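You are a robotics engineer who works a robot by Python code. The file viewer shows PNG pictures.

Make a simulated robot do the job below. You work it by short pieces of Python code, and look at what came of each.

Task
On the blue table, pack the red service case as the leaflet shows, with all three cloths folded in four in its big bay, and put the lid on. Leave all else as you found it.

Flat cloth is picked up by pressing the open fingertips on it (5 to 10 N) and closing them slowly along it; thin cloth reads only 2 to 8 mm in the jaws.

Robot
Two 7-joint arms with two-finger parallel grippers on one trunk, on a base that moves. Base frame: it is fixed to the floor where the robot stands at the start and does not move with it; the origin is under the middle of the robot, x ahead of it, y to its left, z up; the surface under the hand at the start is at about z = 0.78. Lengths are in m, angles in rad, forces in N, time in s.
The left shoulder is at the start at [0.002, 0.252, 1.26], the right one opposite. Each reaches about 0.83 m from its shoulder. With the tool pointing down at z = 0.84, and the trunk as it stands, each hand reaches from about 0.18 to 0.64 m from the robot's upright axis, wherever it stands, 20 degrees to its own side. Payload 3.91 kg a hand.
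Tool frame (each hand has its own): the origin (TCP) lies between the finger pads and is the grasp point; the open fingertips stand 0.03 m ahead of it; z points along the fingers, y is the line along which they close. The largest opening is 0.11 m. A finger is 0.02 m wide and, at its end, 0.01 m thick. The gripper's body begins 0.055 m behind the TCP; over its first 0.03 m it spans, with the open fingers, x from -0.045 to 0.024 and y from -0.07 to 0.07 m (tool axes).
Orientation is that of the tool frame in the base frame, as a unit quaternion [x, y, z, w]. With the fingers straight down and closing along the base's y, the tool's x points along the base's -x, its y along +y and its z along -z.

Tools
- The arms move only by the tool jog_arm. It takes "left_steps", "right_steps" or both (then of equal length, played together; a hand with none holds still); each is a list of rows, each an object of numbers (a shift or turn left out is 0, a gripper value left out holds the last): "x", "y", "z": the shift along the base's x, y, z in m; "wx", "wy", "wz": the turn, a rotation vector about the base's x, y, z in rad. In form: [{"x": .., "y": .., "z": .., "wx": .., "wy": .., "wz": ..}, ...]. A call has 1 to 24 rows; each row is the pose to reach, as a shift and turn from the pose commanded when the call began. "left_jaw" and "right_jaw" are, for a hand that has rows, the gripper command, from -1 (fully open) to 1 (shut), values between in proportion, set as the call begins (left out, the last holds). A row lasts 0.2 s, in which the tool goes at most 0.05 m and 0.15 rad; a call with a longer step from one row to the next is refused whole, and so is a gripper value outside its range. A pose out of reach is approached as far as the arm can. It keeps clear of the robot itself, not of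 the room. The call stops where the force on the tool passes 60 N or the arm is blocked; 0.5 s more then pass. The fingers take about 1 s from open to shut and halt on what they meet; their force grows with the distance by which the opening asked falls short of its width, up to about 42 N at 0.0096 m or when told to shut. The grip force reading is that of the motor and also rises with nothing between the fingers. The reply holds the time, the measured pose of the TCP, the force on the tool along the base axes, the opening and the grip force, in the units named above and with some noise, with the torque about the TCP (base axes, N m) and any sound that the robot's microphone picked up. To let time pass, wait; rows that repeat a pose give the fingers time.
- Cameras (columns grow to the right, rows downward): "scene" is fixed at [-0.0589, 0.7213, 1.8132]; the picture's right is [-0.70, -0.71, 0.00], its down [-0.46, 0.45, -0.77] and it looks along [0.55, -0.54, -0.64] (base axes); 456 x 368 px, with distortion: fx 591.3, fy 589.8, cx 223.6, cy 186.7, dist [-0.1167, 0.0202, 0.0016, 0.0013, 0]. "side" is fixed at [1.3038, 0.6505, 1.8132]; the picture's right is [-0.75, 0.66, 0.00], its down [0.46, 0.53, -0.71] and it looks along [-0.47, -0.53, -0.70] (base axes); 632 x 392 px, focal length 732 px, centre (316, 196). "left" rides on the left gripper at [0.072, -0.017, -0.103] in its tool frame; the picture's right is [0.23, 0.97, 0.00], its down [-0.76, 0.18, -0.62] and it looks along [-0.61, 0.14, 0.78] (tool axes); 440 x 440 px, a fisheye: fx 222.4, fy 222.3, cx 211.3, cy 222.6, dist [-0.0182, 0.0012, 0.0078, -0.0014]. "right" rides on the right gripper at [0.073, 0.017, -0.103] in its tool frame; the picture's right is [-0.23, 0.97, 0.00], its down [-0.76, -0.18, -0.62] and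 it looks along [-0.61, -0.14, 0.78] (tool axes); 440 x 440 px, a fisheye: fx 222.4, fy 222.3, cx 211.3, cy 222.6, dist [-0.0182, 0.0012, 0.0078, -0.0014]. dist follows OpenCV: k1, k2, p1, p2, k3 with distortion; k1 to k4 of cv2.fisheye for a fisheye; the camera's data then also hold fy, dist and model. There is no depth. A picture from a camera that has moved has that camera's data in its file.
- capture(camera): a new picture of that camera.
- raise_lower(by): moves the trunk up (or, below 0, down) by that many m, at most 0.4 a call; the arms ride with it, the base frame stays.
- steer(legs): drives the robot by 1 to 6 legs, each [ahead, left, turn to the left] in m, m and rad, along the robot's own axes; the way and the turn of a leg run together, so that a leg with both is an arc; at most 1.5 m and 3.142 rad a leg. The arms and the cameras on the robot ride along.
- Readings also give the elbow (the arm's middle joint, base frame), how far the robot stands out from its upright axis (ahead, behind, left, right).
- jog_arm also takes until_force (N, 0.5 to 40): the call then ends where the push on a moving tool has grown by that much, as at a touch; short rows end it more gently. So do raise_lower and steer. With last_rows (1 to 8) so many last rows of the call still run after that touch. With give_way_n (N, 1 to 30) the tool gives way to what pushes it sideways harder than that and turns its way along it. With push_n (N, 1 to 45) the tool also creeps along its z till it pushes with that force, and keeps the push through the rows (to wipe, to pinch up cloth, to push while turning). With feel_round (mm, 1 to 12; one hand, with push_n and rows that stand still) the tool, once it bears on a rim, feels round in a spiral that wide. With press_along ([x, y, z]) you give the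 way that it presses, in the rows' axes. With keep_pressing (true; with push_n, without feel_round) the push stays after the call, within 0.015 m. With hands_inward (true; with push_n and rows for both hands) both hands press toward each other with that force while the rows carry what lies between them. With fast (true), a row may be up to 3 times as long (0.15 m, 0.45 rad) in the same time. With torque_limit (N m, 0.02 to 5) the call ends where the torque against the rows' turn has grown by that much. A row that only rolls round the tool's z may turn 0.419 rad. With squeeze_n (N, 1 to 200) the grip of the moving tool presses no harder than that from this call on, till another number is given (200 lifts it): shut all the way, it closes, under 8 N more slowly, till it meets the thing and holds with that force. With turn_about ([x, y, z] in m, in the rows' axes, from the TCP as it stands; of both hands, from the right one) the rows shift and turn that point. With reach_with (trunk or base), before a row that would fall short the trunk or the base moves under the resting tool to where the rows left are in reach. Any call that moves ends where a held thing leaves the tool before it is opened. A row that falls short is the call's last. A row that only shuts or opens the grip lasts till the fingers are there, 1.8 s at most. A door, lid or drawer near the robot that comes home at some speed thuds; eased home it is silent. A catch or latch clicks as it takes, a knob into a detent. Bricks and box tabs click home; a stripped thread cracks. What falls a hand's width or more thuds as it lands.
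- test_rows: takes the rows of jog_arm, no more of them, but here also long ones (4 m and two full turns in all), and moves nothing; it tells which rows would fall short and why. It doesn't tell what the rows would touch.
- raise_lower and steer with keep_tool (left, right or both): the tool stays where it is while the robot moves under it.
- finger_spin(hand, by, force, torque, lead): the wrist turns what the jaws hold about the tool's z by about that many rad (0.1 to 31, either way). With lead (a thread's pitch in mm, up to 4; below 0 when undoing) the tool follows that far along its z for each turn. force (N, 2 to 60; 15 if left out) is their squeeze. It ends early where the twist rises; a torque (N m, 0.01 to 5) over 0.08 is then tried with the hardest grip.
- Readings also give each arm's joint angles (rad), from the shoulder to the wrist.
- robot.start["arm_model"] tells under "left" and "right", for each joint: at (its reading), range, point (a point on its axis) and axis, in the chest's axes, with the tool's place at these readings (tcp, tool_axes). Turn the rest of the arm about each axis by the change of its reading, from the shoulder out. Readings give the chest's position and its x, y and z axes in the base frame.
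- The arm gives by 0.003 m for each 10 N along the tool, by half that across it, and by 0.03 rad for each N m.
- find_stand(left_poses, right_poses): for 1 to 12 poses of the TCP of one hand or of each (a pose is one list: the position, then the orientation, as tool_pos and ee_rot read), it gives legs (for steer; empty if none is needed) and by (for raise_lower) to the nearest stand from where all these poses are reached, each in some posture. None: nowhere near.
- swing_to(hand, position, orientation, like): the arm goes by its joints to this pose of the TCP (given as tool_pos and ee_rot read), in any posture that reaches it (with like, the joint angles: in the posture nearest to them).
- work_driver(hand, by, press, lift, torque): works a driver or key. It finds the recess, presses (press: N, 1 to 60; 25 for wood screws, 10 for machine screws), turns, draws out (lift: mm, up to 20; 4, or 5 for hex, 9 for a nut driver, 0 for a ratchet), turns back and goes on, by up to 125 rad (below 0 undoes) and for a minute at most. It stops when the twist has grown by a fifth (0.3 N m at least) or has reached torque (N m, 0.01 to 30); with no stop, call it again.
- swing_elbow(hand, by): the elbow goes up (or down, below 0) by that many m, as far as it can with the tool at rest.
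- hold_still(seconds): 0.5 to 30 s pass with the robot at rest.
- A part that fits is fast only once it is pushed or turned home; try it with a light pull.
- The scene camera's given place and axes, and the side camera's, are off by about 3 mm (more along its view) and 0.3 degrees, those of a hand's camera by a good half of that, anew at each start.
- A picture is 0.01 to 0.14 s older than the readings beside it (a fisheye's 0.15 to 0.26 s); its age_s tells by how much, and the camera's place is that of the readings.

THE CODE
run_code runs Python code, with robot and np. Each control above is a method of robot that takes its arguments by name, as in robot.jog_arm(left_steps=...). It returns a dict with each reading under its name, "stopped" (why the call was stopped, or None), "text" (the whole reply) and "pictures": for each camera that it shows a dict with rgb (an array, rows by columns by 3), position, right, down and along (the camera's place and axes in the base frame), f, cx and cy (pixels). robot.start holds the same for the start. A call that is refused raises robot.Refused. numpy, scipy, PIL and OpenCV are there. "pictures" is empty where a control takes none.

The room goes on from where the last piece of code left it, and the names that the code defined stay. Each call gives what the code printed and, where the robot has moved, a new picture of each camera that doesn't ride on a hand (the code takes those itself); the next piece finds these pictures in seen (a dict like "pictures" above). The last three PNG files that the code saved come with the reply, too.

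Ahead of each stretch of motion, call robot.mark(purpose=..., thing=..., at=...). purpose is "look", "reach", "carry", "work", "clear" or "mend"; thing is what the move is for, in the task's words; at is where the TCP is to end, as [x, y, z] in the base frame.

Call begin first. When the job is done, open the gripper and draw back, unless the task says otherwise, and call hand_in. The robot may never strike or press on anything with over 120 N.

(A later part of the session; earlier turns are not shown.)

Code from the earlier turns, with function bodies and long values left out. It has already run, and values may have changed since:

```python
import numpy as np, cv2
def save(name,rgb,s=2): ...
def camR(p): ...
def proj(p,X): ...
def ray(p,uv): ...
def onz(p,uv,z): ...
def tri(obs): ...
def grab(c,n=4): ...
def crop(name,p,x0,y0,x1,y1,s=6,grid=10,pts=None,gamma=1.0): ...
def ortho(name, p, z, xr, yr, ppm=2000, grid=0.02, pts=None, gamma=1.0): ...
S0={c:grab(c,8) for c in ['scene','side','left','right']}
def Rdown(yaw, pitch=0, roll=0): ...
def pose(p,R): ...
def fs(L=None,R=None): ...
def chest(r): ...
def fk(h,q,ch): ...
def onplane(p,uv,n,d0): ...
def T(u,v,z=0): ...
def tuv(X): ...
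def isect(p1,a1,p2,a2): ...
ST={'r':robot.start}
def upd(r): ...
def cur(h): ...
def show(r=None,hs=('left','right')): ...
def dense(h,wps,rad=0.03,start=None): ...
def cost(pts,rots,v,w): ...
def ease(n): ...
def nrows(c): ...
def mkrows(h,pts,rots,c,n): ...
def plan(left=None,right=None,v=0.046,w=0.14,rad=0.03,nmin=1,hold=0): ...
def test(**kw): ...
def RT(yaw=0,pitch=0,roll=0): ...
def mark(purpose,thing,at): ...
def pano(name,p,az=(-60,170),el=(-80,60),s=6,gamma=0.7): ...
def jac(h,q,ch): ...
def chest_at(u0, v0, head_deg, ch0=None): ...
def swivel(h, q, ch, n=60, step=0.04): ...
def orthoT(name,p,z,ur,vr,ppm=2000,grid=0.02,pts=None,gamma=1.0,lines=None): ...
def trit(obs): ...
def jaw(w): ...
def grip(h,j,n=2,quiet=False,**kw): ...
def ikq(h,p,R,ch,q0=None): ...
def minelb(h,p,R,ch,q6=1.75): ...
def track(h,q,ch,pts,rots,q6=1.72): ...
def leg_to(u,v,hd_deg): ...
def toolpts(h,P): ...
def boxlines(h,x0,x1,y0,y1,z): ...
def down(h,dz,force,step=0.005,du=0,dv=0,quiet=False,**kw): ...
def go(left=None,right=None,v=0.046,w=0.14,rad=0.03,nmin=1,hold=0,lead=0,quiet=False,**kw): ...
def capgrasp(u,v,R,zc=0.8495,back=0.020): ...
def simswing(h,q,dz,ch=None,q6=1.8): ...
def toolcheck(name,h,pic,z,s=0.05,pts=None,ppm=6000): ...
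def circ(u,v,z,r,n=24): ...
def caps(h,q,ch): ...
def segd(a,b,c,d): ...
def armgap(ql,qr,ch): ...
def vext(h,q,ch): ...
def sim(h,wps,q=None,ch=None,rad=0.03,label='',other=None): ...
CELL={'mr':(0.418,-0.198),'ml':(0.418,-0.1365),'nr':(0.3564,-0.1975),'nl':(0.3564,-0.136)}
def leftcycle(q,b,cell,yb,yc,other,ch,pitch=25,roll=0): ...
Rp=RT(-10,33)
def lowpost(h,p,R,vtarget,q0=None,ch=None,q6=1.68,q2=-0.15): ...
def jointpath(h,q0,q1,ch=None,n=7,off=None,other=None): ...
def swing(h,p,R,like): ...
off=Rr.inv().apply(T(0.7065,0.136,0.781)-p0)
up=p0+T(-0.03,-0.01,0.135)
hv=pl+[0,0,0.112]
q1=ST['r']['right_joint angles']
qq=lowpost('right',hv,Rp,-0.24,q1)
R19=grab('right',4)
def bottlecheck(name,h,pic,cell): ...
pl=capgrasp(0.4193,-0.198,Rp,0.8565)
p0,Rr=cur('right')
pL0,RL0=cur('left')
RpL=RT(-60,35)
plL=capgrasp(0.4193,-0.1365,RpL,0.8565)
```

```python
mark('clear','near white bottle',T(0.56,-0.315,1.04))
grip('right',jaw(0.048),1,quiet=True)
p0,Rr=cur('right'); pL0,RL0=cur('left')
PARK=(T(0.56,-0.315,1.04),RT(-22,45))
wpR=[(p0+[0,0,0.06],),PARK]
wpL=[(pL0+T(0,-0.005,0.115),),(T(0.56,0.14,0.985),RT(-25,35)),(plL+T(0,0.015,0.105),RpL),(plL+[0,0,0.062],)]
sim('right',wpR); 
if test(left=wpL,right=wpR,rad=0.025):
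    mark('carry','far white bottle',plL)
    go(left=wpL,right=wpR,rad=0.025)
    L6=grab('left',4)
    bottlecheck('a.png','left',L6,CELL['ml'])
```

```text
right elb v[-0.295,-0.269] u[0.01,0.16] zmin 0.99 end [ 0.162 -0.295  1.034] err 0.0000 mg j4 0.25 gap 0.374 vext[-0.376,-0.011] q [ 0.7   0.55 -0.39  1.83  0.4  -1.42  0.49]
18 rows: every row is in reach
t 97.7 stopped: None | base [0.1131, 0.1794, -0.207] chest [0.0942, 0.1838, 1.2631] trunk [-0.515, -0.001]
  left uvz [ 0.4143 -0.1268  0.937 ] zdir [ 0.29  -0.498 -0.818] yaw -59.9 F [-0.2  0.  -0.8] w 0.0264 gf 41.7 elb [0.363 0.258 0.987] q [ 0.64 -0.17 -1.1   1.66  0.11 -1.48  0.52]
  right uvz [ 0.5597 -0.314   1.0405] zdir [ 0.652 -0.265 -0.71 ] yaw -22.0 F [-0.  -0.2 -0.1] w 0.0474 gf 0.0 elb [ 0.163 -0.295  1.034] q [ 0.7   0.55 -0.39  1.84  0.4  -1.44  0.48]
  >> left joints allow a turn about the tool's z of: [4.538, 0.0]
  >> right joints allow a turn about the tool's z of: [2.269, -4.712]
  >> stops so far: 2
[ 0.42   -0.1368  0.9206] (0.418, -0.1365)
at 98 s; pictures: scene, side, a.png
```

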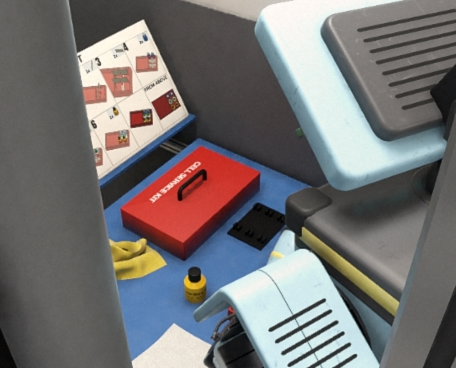

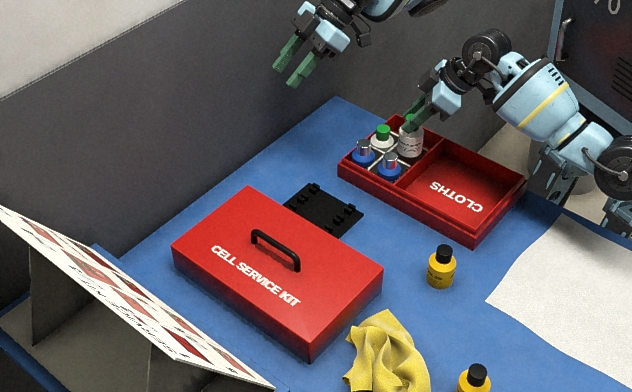

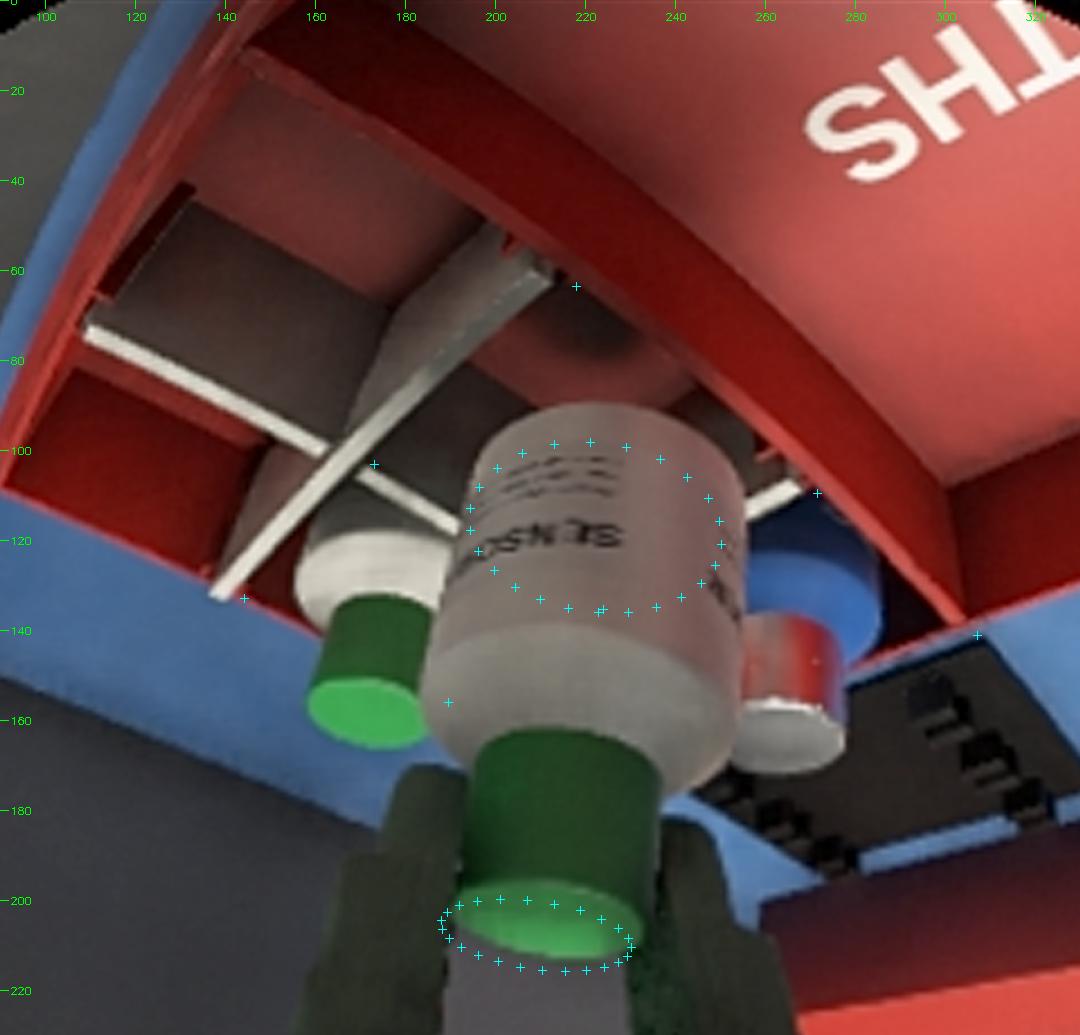

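```python
for dz in (0,-0.002,-0.004):
    gp=tuv(onz(L6,[(166,101.5),(210.5,60),(267,107.5),(138.5,132),(109,73.5)],0.835+dz))
    e=tuv(onz(L6,[(220,89.3),(205,93),(240,95),(197,103),(251,106)],0.852+dz))
    # circle of known radius
    from scipy.optimize import least_squares
    c=least_squares(lambda c:np.hypot(e[:,0]-c[0],e[:,1]-c[1])-0.0225,[0.42,-0.137]).x
    print(dz,gp[:,:2].round(4).tolist(),'cell centre',np.round([gp[0,0]+0.0306,(gp[0,1]+gp[1,1])/2+0.0012],4),'bottle bottom',c.round(4),'cap',tuv(onz(L6,[(211,204)],0.930+dz))[0])
```

```text
0 [[0.3815, -0.1697], [0.3815, -0.1099], [0.4445, -0.1101], [0.3818, -0.2293], [0.3244, -0.1715]] cell centre [ 0.4121 -0.1386] bottle bottom [ 0.4154 -0.13  ] cap [ 0.416  -0.1301  0.93  ]
-0.002 [[0.3821, -0.1716], [0.3821, -0.111], [0.4459, -0.1112], [0.3824, -0.232], [0.3242, -0.1734]] cell centre [ 0.4127 -0.1401] bottle bottom [ 0.4162 -0.1312] cap [ 0.4191 -0.1341  0.928 ]
-0.004 [[0.3827, -0.1735], [0.3827, -0.112], [0.4474, -0.1123], [0.383, -0.2348], [0.324, -0.1754]] cell centre [ 0.4133 -0.1416] bottle bottom [ 0.4171 -0.1324] cap [ 0.4222 -0.1381  0.926 ]
at 98 s; pictures: none, as the robot has not moved
```

```python
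LOFF=np.array([-0.004,-0.007])
down('left',0.068,4,step=0.005,du=LOFF[0],dv=LOFF[1])
L7=grab('left',4)
crop('a.png',L7,40,0,400,260,3.5,20,gamma=0.8);
```

```text
t 101.3 stopped: stopped in row 14 (left hand): the force on the tool changed by as much as was asked; the commanded pose now lies on the row's line, as far along as the tool got | base [0.1131, 0.1794, -0.207] chest [0.0942, 0.184, 1.2627] trunk [-0.515, 0.0]
  left uvz [ 0.4114 -0.1339  0.8755] zdir [ 0.289 -0.495 -0.819] yaw -59.8 F [-0.1  0.  -1. ] w 0.0264 gf 42.6 elb [0.363 0.265 0.982] q [ 0.63 -0.14 -1.19  1.51  0.1  -1.31  0.59]
  >> left joints allow a turn about the tool's z of: [3.84, 0.0]
  >> stops so far: 2
  >> stopped in row 14 (left hand): the force on the tool changed by as much as was asked; the commanded pose now lies on the row's line, as far along as the tool got
  torque [-0.0197  0.0032 -0.01  ]
at 101 s; pictures: scene, side, a.png
```

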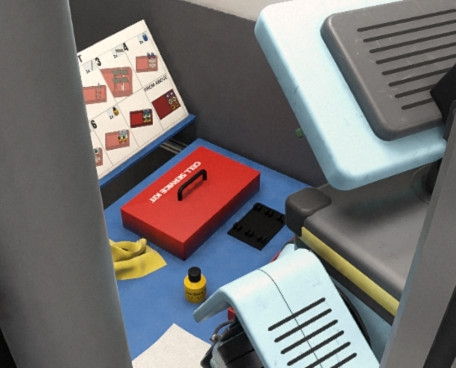

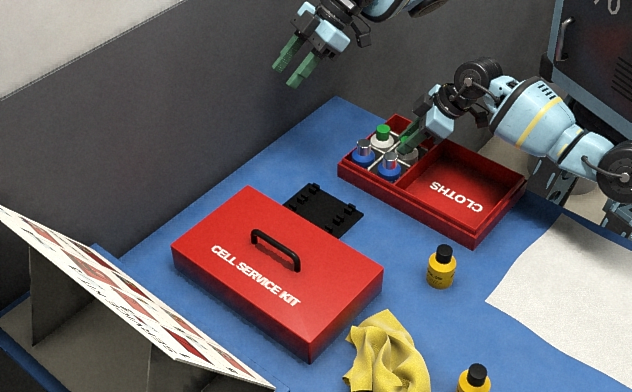

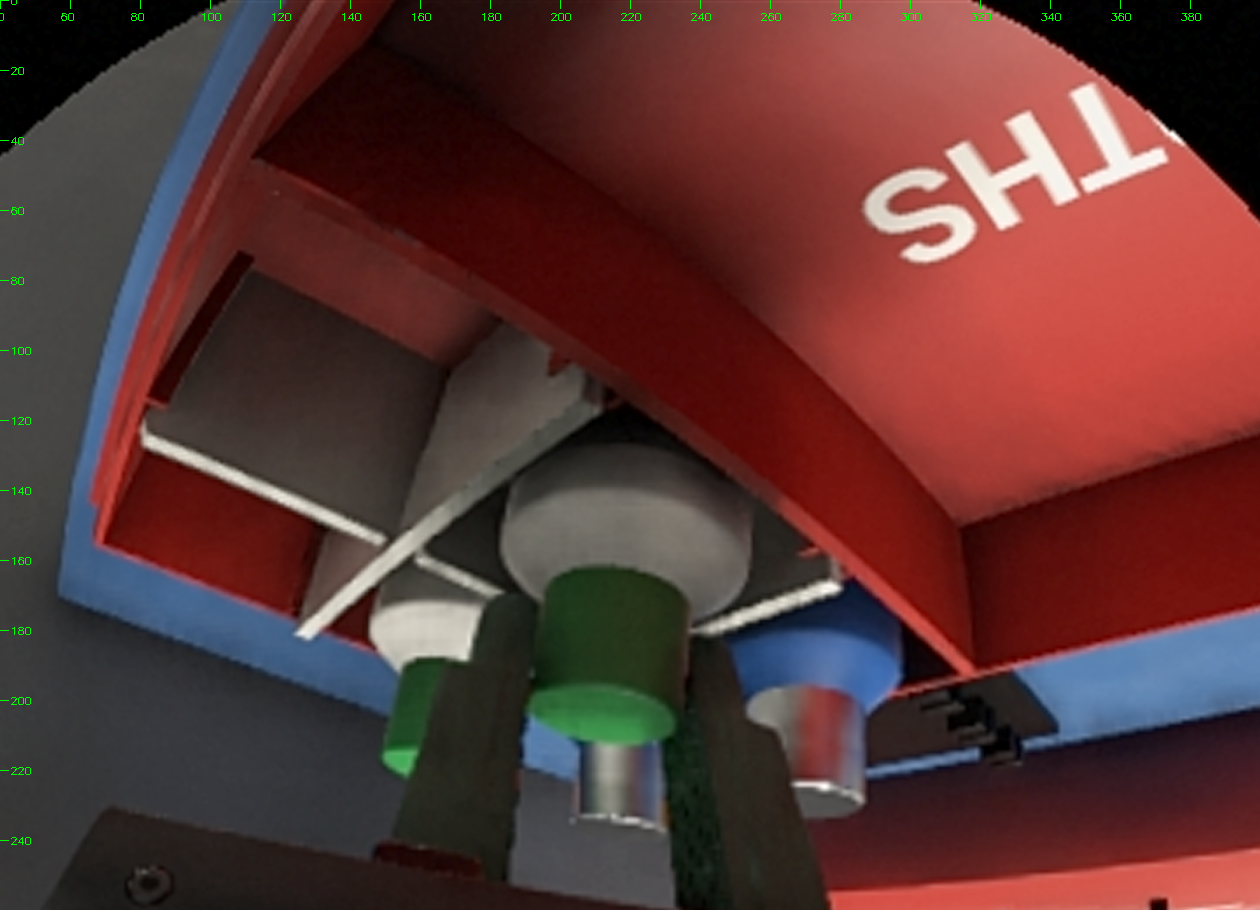

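```python
pL0,RL0=cur('left')
for yb,pt in [(-15,25),(0,25),(10,20),(20,20)]:
    Ry2=RT(yb,pt); gy2=capgrasp(0.781,0.240,Ry2)
    q=sim('left',[(pL0+[0,0,0.055],),(gy2+T(-0.02,0,0.06),Ry2),(gy2+[0,0,0.03],)],label='reach %d'%yb)
    RpL=RT(-65,pt); plL=capgrasp(0.3564+LOFF[0],-0.136+LOFF[1],RpL,0.8565)
    q=sim('left',[(gy2,),(gy2+T(0,0,0.11),),(plL+T(0,0.02,0.10),RpL),(plL,)],q,label='   place')
```

```text
reach -15 left elb v[0.258,0.470] u[0.36,0.46] zmin 0.98 end [0.461 0.459 1.027] err 0.0000 mg j2 0.25 gap 0.104 vext[-0.179,0.535] q [ 0.72  0.49 -0.52  1.45  0.47 -1.4   0.49]
   place left elb v[0.232,0.462] u[0.38,0.48] zmin 1.01 end [0.383 0.236 1.009] err 0.0000 mg j2 0.20 gap 0.080 vext[-0.178,0.527] q [ 0.77 -0.2  -1.38  1.49  0.33 -1.44  0.71]
reach 0 left elb v[0.257,0.444] u[0.36,0.46] zmin 0.98 end [0.458 0.435 1.019] err 0.0000 mg j2 0.25 gap 0.104 vext[-0.179,0.509] q [ 0.72  0.4  -0.48  1.43  0.31 -1.49  0.72]
   place left elb v[0.231,0.436] u[0.40,0.48] zmin 1.01 end [0.395 0.234 1.019] err 0.0000 mg j2 0.21 gap 0.080 vext[-0.178,0.501] q [ 0.82 -0.19 -1.43  1.49  0.38 -1.42  0.76]
reach 10 left elb v[0.257,0.418] u[0.36,0.47] zmin 0.98 end [0.466 0.409 1.024] err 0.0000 mg j2 0.24 gap 0.103 vext[-0.179,0.483] q [ 0.77  0.33 -0.43  1.33  0.27 -1.59  0.83]
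   place left elb v[0.217,0.439] u[0.41,0.50] zmin 1.02 end [0.414 0.217 1.045] err 0.0000 mg j2 0.18 gap 0.072 vext[-0.178,0.501] q [ 0.94 -0.22 -1.51  1.42  0.56 -1.42  0.81]
reach 20 left elb v[0.257,0.402] u[0.36,0.47] zmin 0.98 end [0.467 0.393 1.024] err 0.0000 mg j6 0.24 gap 0.103 vext[-0.179,0.467] q [ 0.79  0.29 -0.41  1.29  0.19 -1.64  0.97]
   place left elb v[0.215,0.441] u[0.42,0.51] zmin 1.02 end [0.42  0.215 1.053] err 0.0002 mg j2 0.18 gap 0.072 vext[-0.178,0.503] q [ 0.98 -0.22 -1.54  1.42  0.59 -1.4   0.85]
at 101 s; pictures: none, as the robot has not moved
```

```python
Ry2=RT(10,24); gy2=capgrasp(0.781,0.240,Ry2)
wp=[(pL0+[0,0,0.055],),(gy2+T(-0.02,0,0.06),Ry2),(gy2+[0,0,0.032],)]
mark('clear','far white bottle',pL0+[0,0,0.05])
grip('left',jaw(0.048),1,quiet=True)
if test(left=wp,rad=0.02):
    mark('reach','far yellow bottle',gy2)
    go(left=wp,rad=0.02)
    L8=grab('left',4)
    toolcheck('a.png','left',L8,0.857,0.05,pts=[(0.781,0.240)]);
    crop('b.png',L8,0,0,440,300,3,20,gamma=0.9);
```

```text
15 rows: every row is in reach
t 106.0 stopped: None | base [0.1131, 0.1794, -0.207] chest [0.094, 0.1839, 1.2629] trunk [-0.515, 0.0]
  left uvz [0.7738 0.2384 0.9002] zdir [ 0.402  0.065 -0.913] yaw 9.8 F [ 0.1 -0.  -0.1] w 0.0484 gf 0.0 elb [0.459 0.415 1.018] q [ 0.74  0.34 -0.44  1.39  0.22 -1.56  0.85]
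  >> left joints allow a turn about the tool's z of: [4.363, -2.793]
  >> stops so far: 2
at 106 s; pictures: scene, side, a.png, b.png
```

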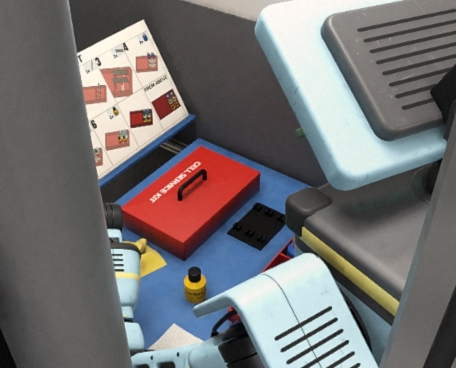

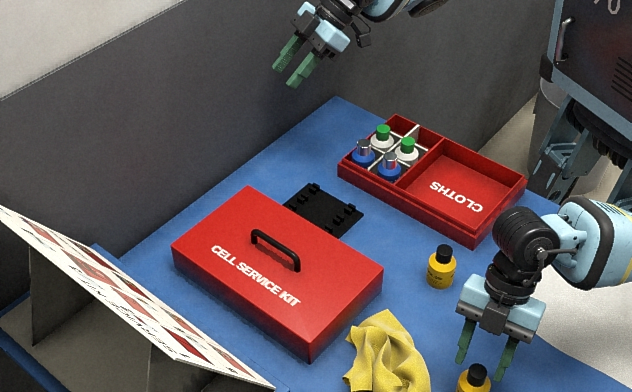

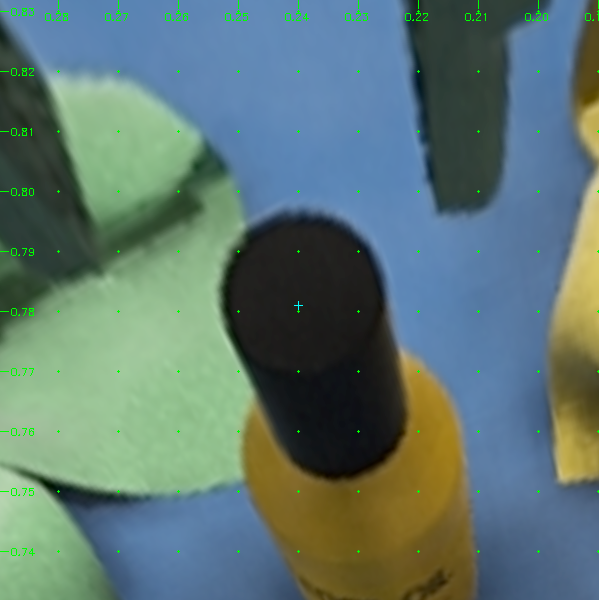

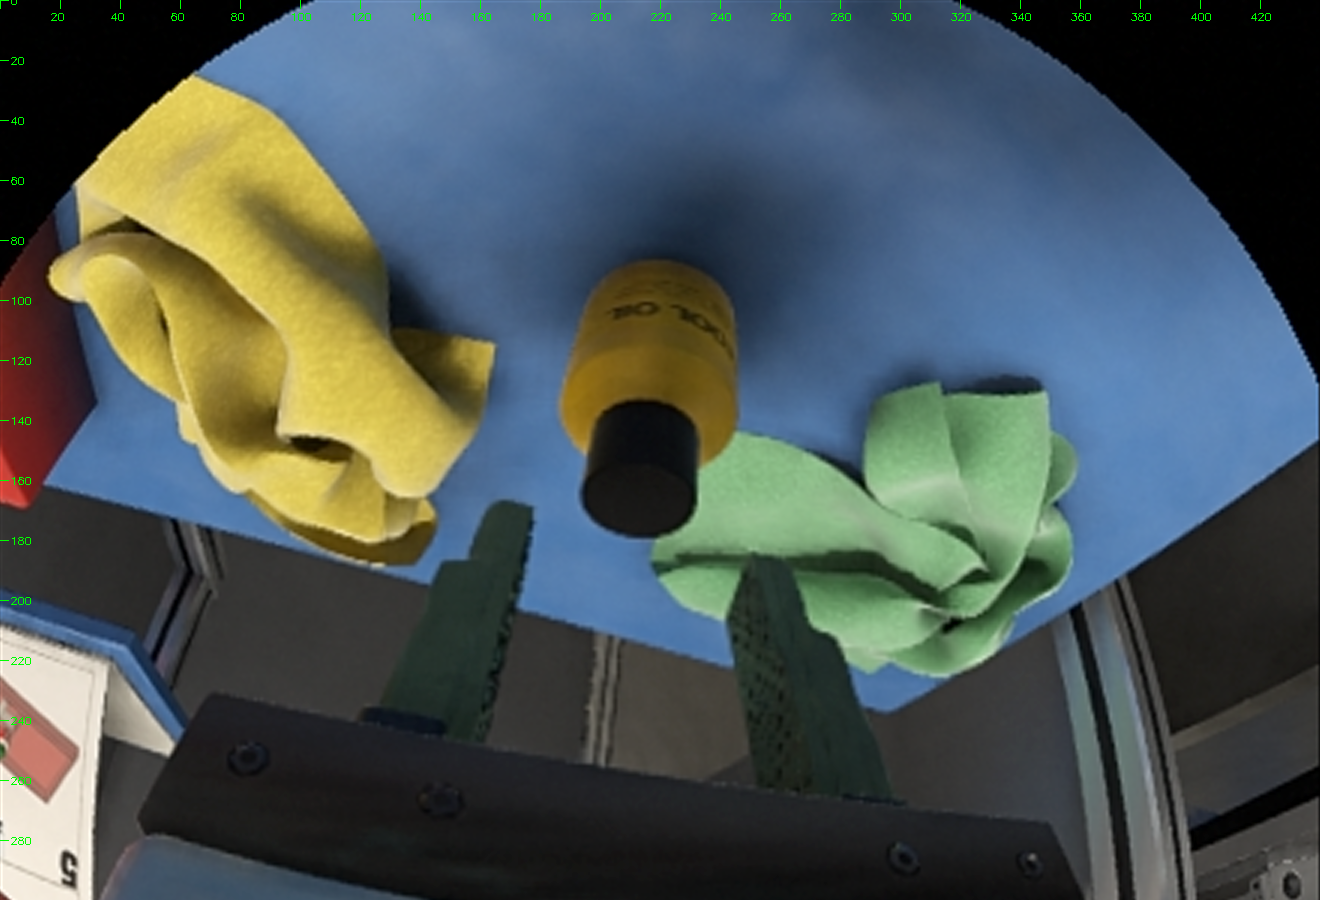

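```python
gy2=capgrasp(0.783,0.2387,Ry2)
go(left=[(gy2,Ry2)],v=0.02,quiet=True)
grip('left',1.0,1)
pL0,RL0=cur('left')
RpL=RT(-65,24); plL=capgrasp(0.3564-0.005,-0.136-0.004,RpL,0.8565)
wp=[(pL0+T(0,0,0.115),),(T(0.55,0.03,0.985),RT(-30,24)),(plL+T(0,0.025,0.103),RpL),(plL+[0,0,0.06],)]
sim('left',wp)
if 0.02<ST['r']['left_gripper_width']<0.03 and test(left=wp,rad=0.025):
    mark('carry','far yellow bottle',plL)
    go(left=wp,rad=0.025)
    L9=grab('left',4)
    bottlecheck('a.png','left',L9,CELL['nl'])
```

```text
t 107.5 stopped: None | base [0.1131, 0.1794, -0.207] chest [0.0936, 0.1839, 1.2631] trunk [-0.515, 0.0]
  left uvz [0.7749 0.2372 0.8693] zdir [ 0.4    0.077 -0.913] yaw 10.4 F [-0.   0.6  3.8] w 0.0264 gf 41.4 elb [0.454 0.408 1.013] q [ 0.72  0.32 -0.46  1.31  0.19 -1.48  0.86]
  >> left joints allow a turn about the tool's z of: [4.538, -2.618]
  >> stops so far: 2
 left elb v[0.221,0.433] u[0.42,0.50] zmin 1.01 end [0.422 0.221 1.05 ] err 0.0000 mg j2 0.20 gap 0.075 vext[-0.175,0.497] q [ 0.96 -0.2  -1.43  1.6   0.52 -1.55  0.83]
17 rows: every row is in reach
t 111.4 stopped: None | base [0.1131, 0.1794, -0.207] chest [0.094, 0.1839, 1.2629] trunk [-0.515, 0.0]
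  left uvz [ 0.3468 -0.133   0.9333] zdir [ 0.171 -0.373 -0.912] yaw -65.3 F [ 0.1 -0.  -0.7] w 0.0264 gf 42.0 elb [0.398 0.224 1.028] q [ 0.85 -0.22 -1.34  1.6   0.41 -1.59  0.73]
  >> left joints allow a turn about the tool's z of: [3.84, 0.0]
  >> stops so far: 2
[ 0.3502 -0.1405  0.9151] (0.3564, -0.136)
at 111 s; pictures: scene, side, a.png
```

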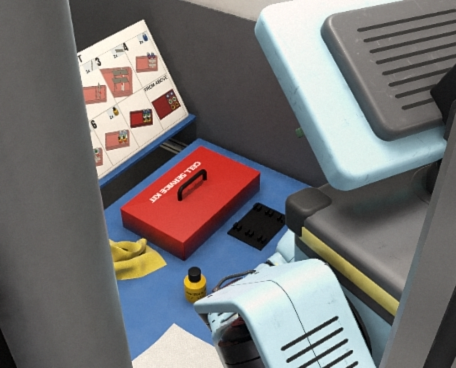

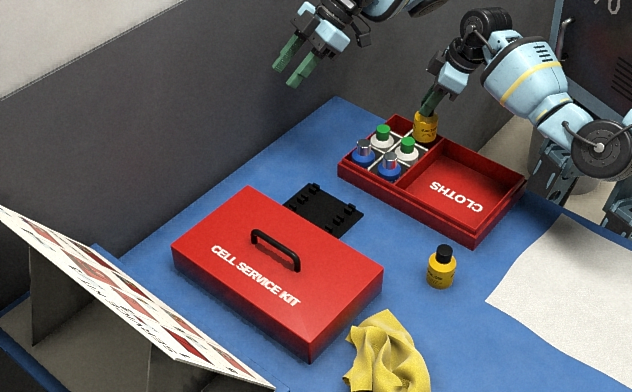

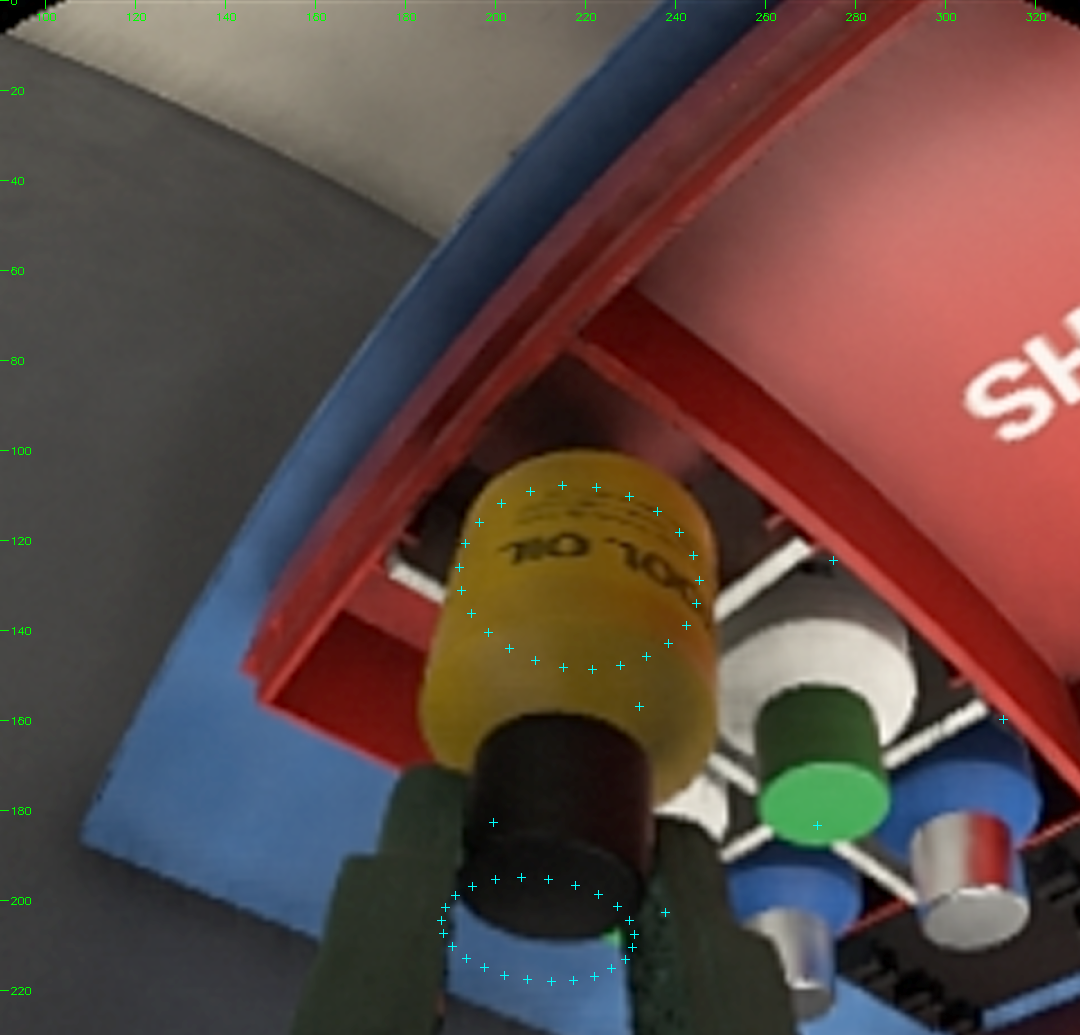

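```python
for dz in (0,-0.002,-0.004):
    gp=tuv(onz(L9,[(269,121.5),(177,125),(308,157)],0.835+dz)); cp=tuv(onz(L9,[(217,78)],0.830+dz))
    e=tuv(onz(L9,[(220,99.5),(205,103),(238,105),(195,112),(247,118)],0.8466+dz))
    c=least_squares(lambda c:np.hypot(e[:,0]-c[0],e[:,1]-c[1])-0.0228,[0.35,-0.137]).x
    print(dz,gp[:,:2].round(4).tolist(),cp[0],'bottle bottom',c.round(4),'cap',tuv(onz(L9,[(212,197.5)],0.9246+dz))[0])
```

```text
0 [[0.3812, -0.1102], [0.3226, -0.1679], [0.4417, -0.1103]] [ 0.3229 -0.1092  0.83  ] bottle bottom [ 0.3468 -0.1338] cap [ 0.3449 -0.1305  0.9246]
-0.002 [[0.3824, -0.1111], [0.323, -0.1695], [0.4436, -0.1111]] [ 0.3233 -0.11    0.828 ] bottle bottom [ 0.3474 -0.1347] cap [ 0.3465 -0.133   0.9226]
-0.004 [[0.3836, -0.1119], [0.3235, -0.1711], [0.4455, -0.112]] [ 0.3238 -0.1108  0.826 ] bottle bottom [ 0.348  -0.1356] cap [ 0.3481 -0.1354  0.9206]
at 111 s; pictures: none, as the robot has not moved
```

```python
down('left',0.064,4,step=0.005,du=0.004,dv=-0.003)
orthoT('a.png',S0['left'],0.782,(0.28,0.66),(0.06,0.52),2600,0.02);
```

```text
t 114.4 stopped: stopped in row 12 (left hand): the force on the tool changed by as much as was asked; the commanded pose now lies on the row's line, as far along as the tool got | base [0.1131, 0.1794, -0.207] chest [0.0941, 0.1839, 1.2629] trunk [-0.515, 0.0]
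  left uvz [ 0.3516 -0.1356  0.8815] zdir [ 0.171 -0.37  -0.913] yaw -65.2 F [-0.1 -0.1 -0.9] w 0.0264 gf 41.7 elb [0.388 0.233 1.015] q [ 0.79 -0.2  -1.38  1.49  0.37 -1.46  0.7 ]
  >> left joints allow a turn about the tool's z of: [3.316, 0.0]
  >> stops so far: 2
  >> stopped in row 12 (left hand): the force on the tool changed by as much as was asked; the commanded pose now lies on the row's line, as far along as the tool got
  torque [ 0.0099 -0.0016 -0.01  ]
at 114 s; pictures: scene, side, a.png
```

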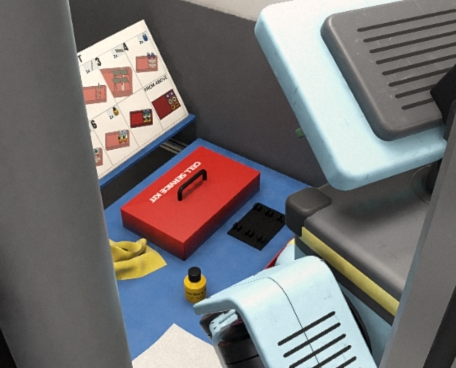

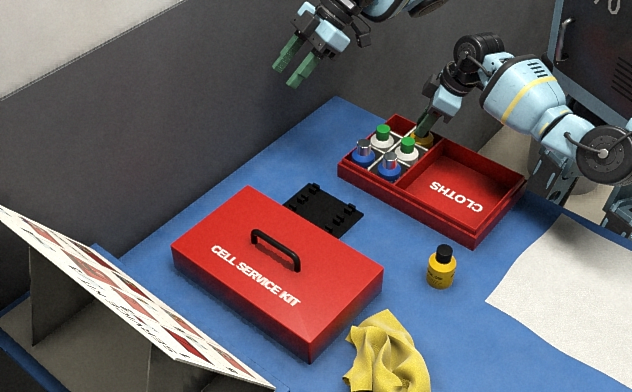

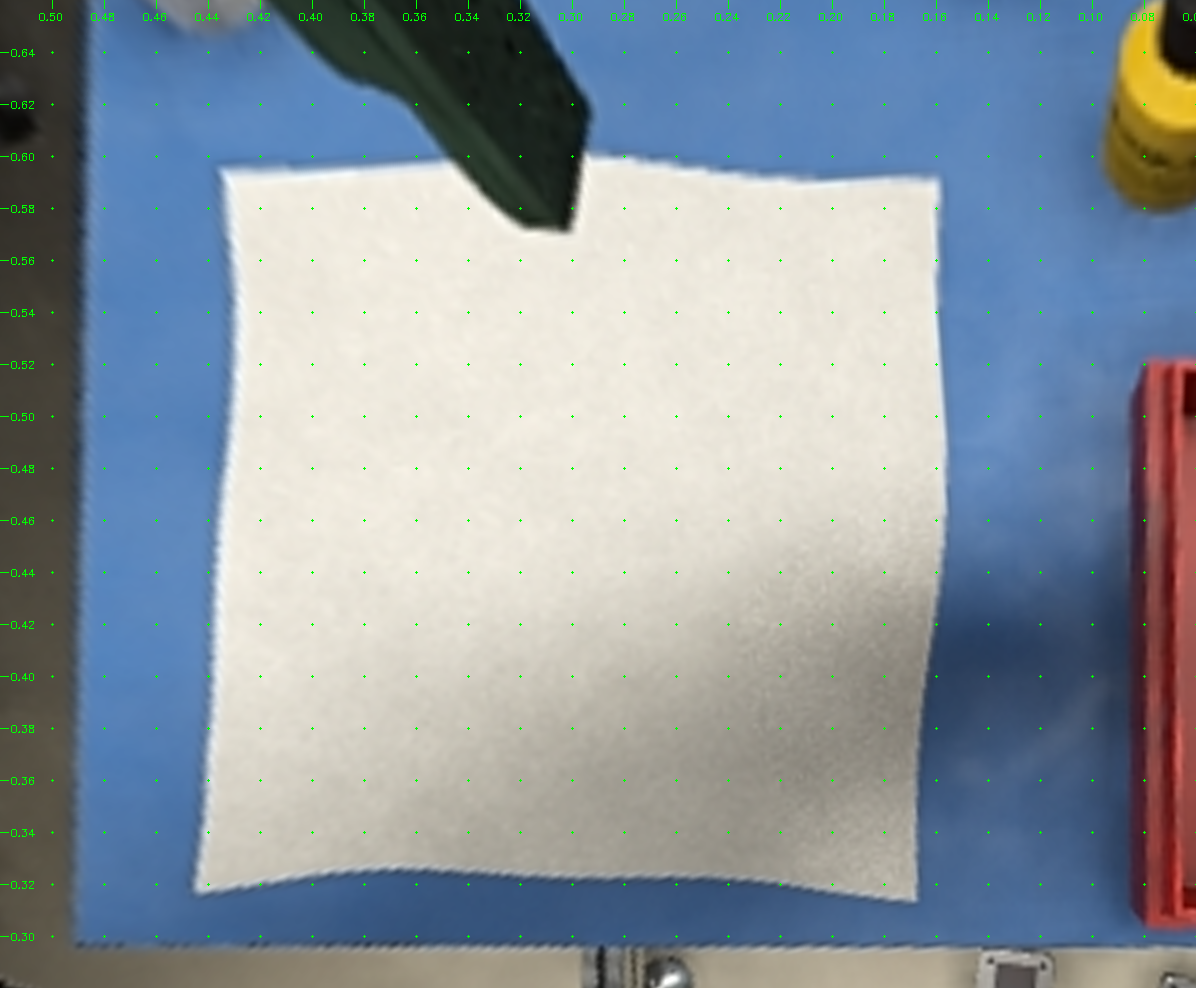

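```python
pL0,RL0=cur('left')
for yb,pt in [(-25,32),(-35,35)]:
    Ry1=RT(yb,pt); gy1=capgrasp(0.607,0.072,Ry1)
    q=sim('left',[(pL0+[0,0,0.055],),(gy1+T(-0.02,0,0.06),Ry1),(gy1+[0,0,0.03],)],label='reach %d'%yb)
    RpL=RT(-68,pt); plL=capgrasp(0.3564,-0.2045,RpL,0.8565)
    q=sim('left',[(gy1,),(gy1+T(0,0,0.11),),(plL+T(0,0.02,0.10),RpL),(plL,)],q,label='   place')
print(robot.test_rows(**plan(left=[(plL+[0,0,0.10],RpL),(plL,)]))['text'])
```

```text
reach -25 left elb v[0.226,0.419] u[0.39,0.45] zmin 1.01 end [0.45  0.419 1.01 ] err 0.0000 mg j2 0.19 gap 0.081 vext[-0.178,0.484] q [ 0.74  0.38 -1.03  1.82  0.27 -1.49  0.98]
   place left elb v[0.201,0.420] u[0.38,0.47] zmin 1.00 end [0.375 0.201 1.03 ] err 0.0000 mg j2 0.09 gap 0.038 vext[-0.240,0.485] q [ 0.83 -0.31 -1.42  1.26  0.32 -1.22  0.69]
reach -35 left elb v[0.227,0.443] u[0.39,0.46] zmin 1.01 end [0.453 0.443 1.016] err 0.0000 mg j2 0.19 gap 0.082 vext[-0.178,0.508] q [ 0.73  0.46 -1.05  1.86  0.31 -1.35  0.86]
   place left elb v[0.209,0.443] u[0.38,0.48] zmin 1.01 end [0.377 0.209 1.025] err 0.0000 mg j2 0.12 gap 0.043 vext[-0.240,0.508] q [ 0.82 -0.28 -1.44  1.3   0.27 -1.18  0.72]
left hand would fall short: row 5 (row 5: the arm would meet the robot's body; short by 0.026 m and 0.0 rad; the last pose is in reach with the trunk moved by -0.05 m; with reach_with the robot looks for a place from which the rows are in reach)
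at 114 s; pictures: scene, side
```

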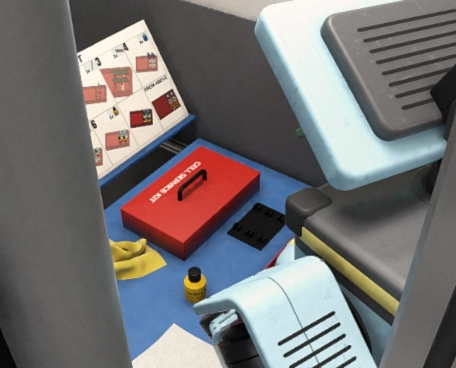

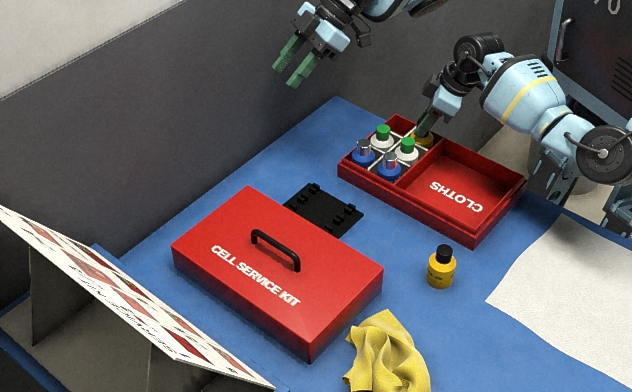

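```python
for yc,pt in [(-80,35),(-90,35),(-100,35),(-85,42),(-95,42)]:
    RpL=RT(yc,pt); plL=capgrasp(0.3564,-0.2045,RpL,0.8565)
    sim('left',[(pL0+[0,0,0.1],),(plL+[0,0,0.10],RpL),(plL+[0,0,-0.008],)],label='%d %d'%(yc,pt))
    print('   ',robot.test_rows(**plan(left=[(pL0+[0,0,0.1],),(plL+[0,0,0.10],RpL),(plL+[0,0,-0.008],)]))['text'][:150])
```

```text
-80 35 left elb v[0.203,0.233] u[0.38,0.41] zmin 1.01 end [0.383 0.219 1.021] err 0.0000 mg j2 0.13 gap 0.034 vext[-0.240,0.460] q [ 0.81 -0.25 -1.4   1.29  0.4  -1.08  0.44]
    every row is in reach
-90 35 left elb v[0.207,0.233] u[0.39,0.41] zmin 1.01 end [0.392 0.222 1.024] err 0.0000 mg j2 0.15 gap 0.041 vext[-0.240,0.460] q [ 0.83 -0.23 -1.38  1.27  0.54 -1.03  0.2 ]
    every row is in reach
-100 35 left elb v[0.210,0.233] u[0.39,0.42] zmin 1.01 end [0.398 0.222 1.029] err 0.0000 mg j2 0.17 gap 0.047 vext[-0.240,0.460] q [ 0.85 -0.22 -1.35  1.23  0.7  -1.01 -0.05]
    every row is in reach
-85 42 left elb v[0.218,0.241] u[0.39,0.41] zmin 1.01 end [0.39  0.241 1.011] err 0.0000 mg j2 0.17 gap 0.046 vext[-0.240,0.460] q [ 0.79 -0.18 -1.41  1.34  0.39 -0.93  0.37]
    every row is in reach
-95 42 left elb v[0.218,0.242] u[0.39,0.42] zmin 1.01 end [0.399 0.242 1.016] err 0.0000 mg j2 0.17 gap 0.053 vext[-0.240,0.460] q [ 0.81 -0.16 -1.38  1.31  0.59 -0.88  0.09]
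    every row is in reach
at 114 s; pictures: scene, side
```

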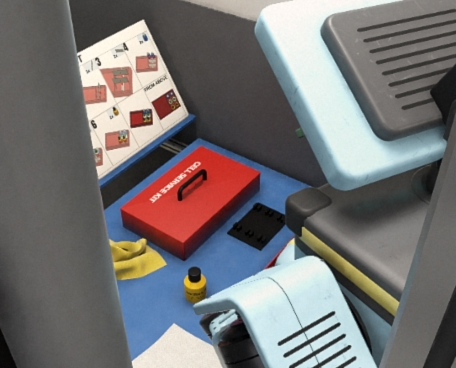

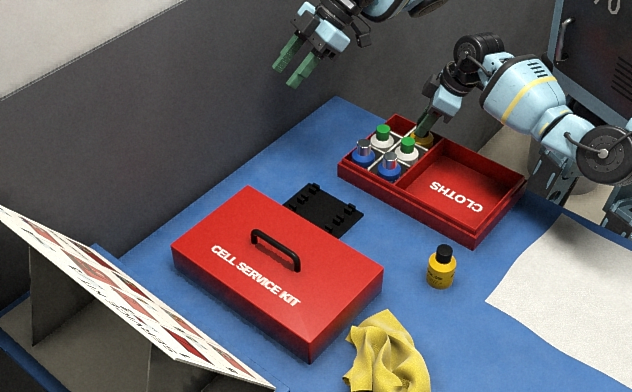

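```python
Ry1=RT(-25,35); gy1=capgrasp(0.607,0.072,Ry1)
wp=[(pL0+[0,0,0.05],),(gy1+T(-0.02,0,0.06),Ry1),(gy1+[0,0,0.03],)]
mark('clear','far yellow bottle',pL0+[0,0,0.05])
grip('left',jaw(0.048),1,quiet=True)
if test(left=wp,rad=0.02):
    mark('reach','near yellow bottle',gy1)
    go(left=wp,rad=0.02)
    L10=grab('left',4)
    toolcheck('a.png','left',L10,0.855,0.05,pts=[(0.607,0.072)]);
    SD=grab('side',4); crop('b.png',SD,330,100,460,200,7,10,gamma=0.8);
```

```text
10 rows: every row is in reach
t 117.4 stopped: None | base [0.1131, 0.1794, -0.207] chest [0.0939, 0.1838, 1.263] trunk [-0.515, 0.0]
  left uvz [0.5969 0.0774 0.8967] zdir [ 0.516 -0.243 -0.821] yaw -25.1 F [ 0.4 -0.1  0. ] w 0.0484 gf 0.1 elb [0.448 0.425 1.009] q [ 0.72  0.4  -1.05  1.84  0.22 -1.46  1.01]
  >> left joints allow a turn about the tool's z of: [5.236, -2.094]
  >> stops so far: 2
at 117 s; pictures: scene, side, a.png, b.png
```

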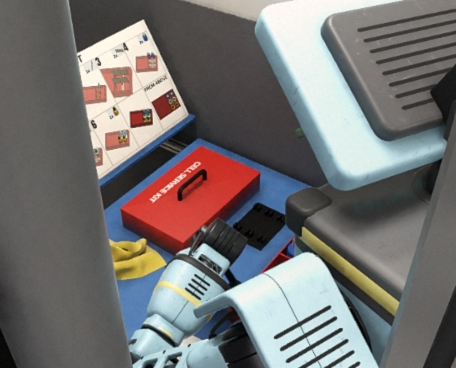

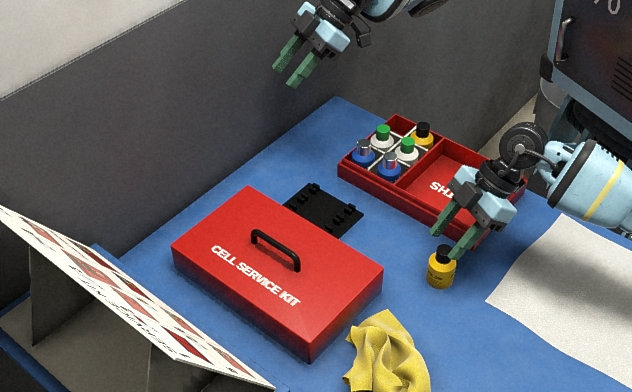

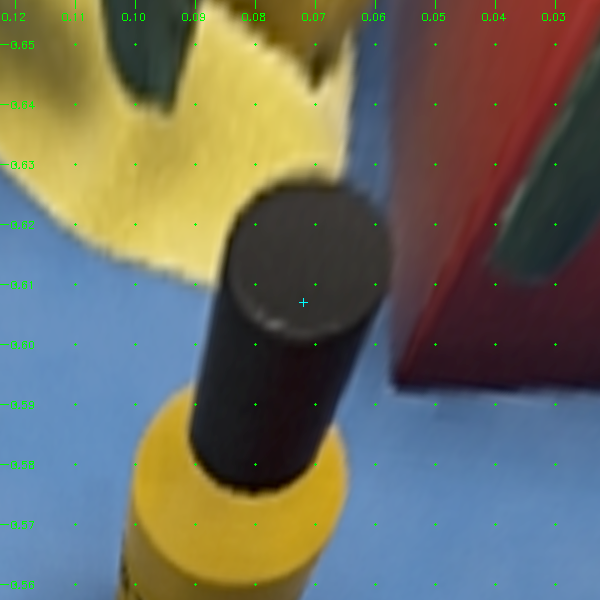

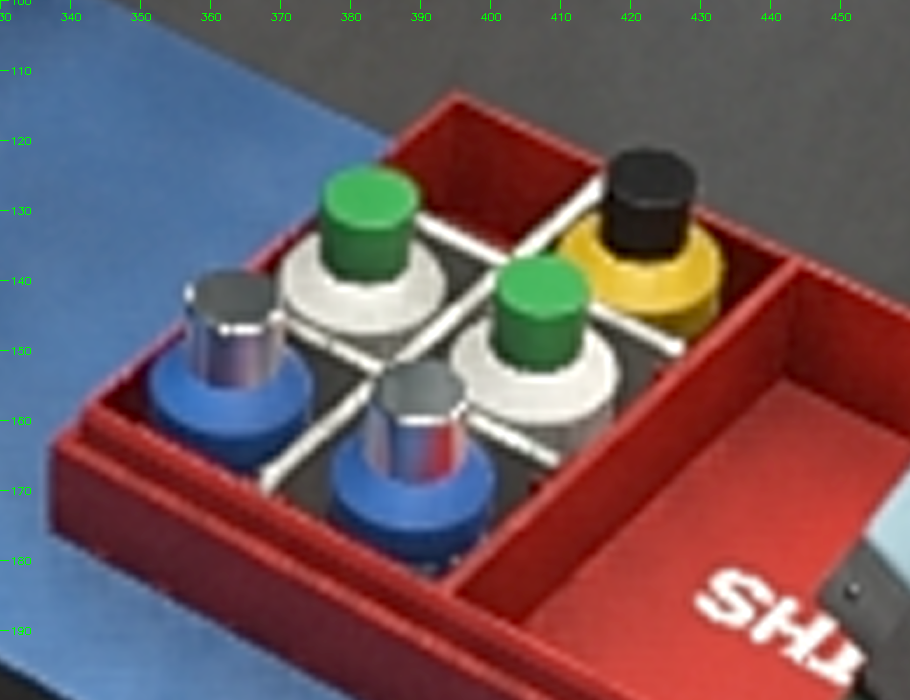

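```python
gy1=capgrasp(0.612,0.0708,Ry1,0.848)
go(left=[(gy1,Ry1)],v=0.02,quiet=True)
grip('left',1.0,1)
pL0,RL0=cur('left')
RpL=RT(-90,35); plL=capgrasp(0.3535,-0.2035,RpL,0.856)
wp=[(pL0+T(0,0,0.115),),(plL+T(0.01,0.02,0.106),RpL),(plL+[0,0,0.06],)]
sim('left',wp)
if 0.02<ST['r']['left_gripper_width']<0.03 and test(left=wp,rad=0.015):
    mark('carry','near yellow bottle',plL)
    go(left=wp,rad=0.015)
    L11=grab('left',4)
    bottlecheck('a.png','left',L11,CELL['nr'])
```

```text
t 118.9 stopped: None | base [0.1131, 0.1794, -0.207] chest [0.0935, 0.184, 1.2631] trunk [-0.515, 0.0]
  left uvz [0.6017 0.0747 0.8676] zdir [ 0.531 -0.249 -0.81 ] yaw -25.1 F [1.1 0.2 7.6] w 0.0264 gf 42.3 elb [0.44  0.424 1.002] q [ 0.69  0.39 -1.06  1.77  0.16 -1.36  1.01]
  >> left joints allow a turn about the tool's z of: [5.236, -2.094]
  >> stops so far: 2
 left elb v[0.217,0.424] u[0.41,0.47] zmin 1.00 end [0.415 0.217 1.047] err 0.0000 mg j2 0.18 gap 0.058 vext[-0.239,0.489] q [ 0.93 -0.22 -1.36  1.43  0.6  -1.18  0.29]
13 rows: every row is in reach
t 121.9 stopped: None | base [0.1131, 0.1794, -0.207] chest [0.0941, 0.1838, 1.2629] trunk [-0.515, 0.0]
  left uvz [ 0.3524 -0.1916  0.9286] zdir [ 0.002 -0.565 -0.825] yaw -90.1 F [ 0.5 -0.2 -0.9] w 0.0264 gf 42.6 elb [0.414 0.215 1.047] q [ 0.93 -0.22 -1.36  1.42  0.6  -1.19  0.29]
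  >> left joints allow a turn about the tool's z of: [2.967, -0.175]
  >> stops so far: 2
[ 0.3525 -0.2029  0.9121] (0.3564, -0.1975)
at 122 s; pictures: scene, side, a.png
```

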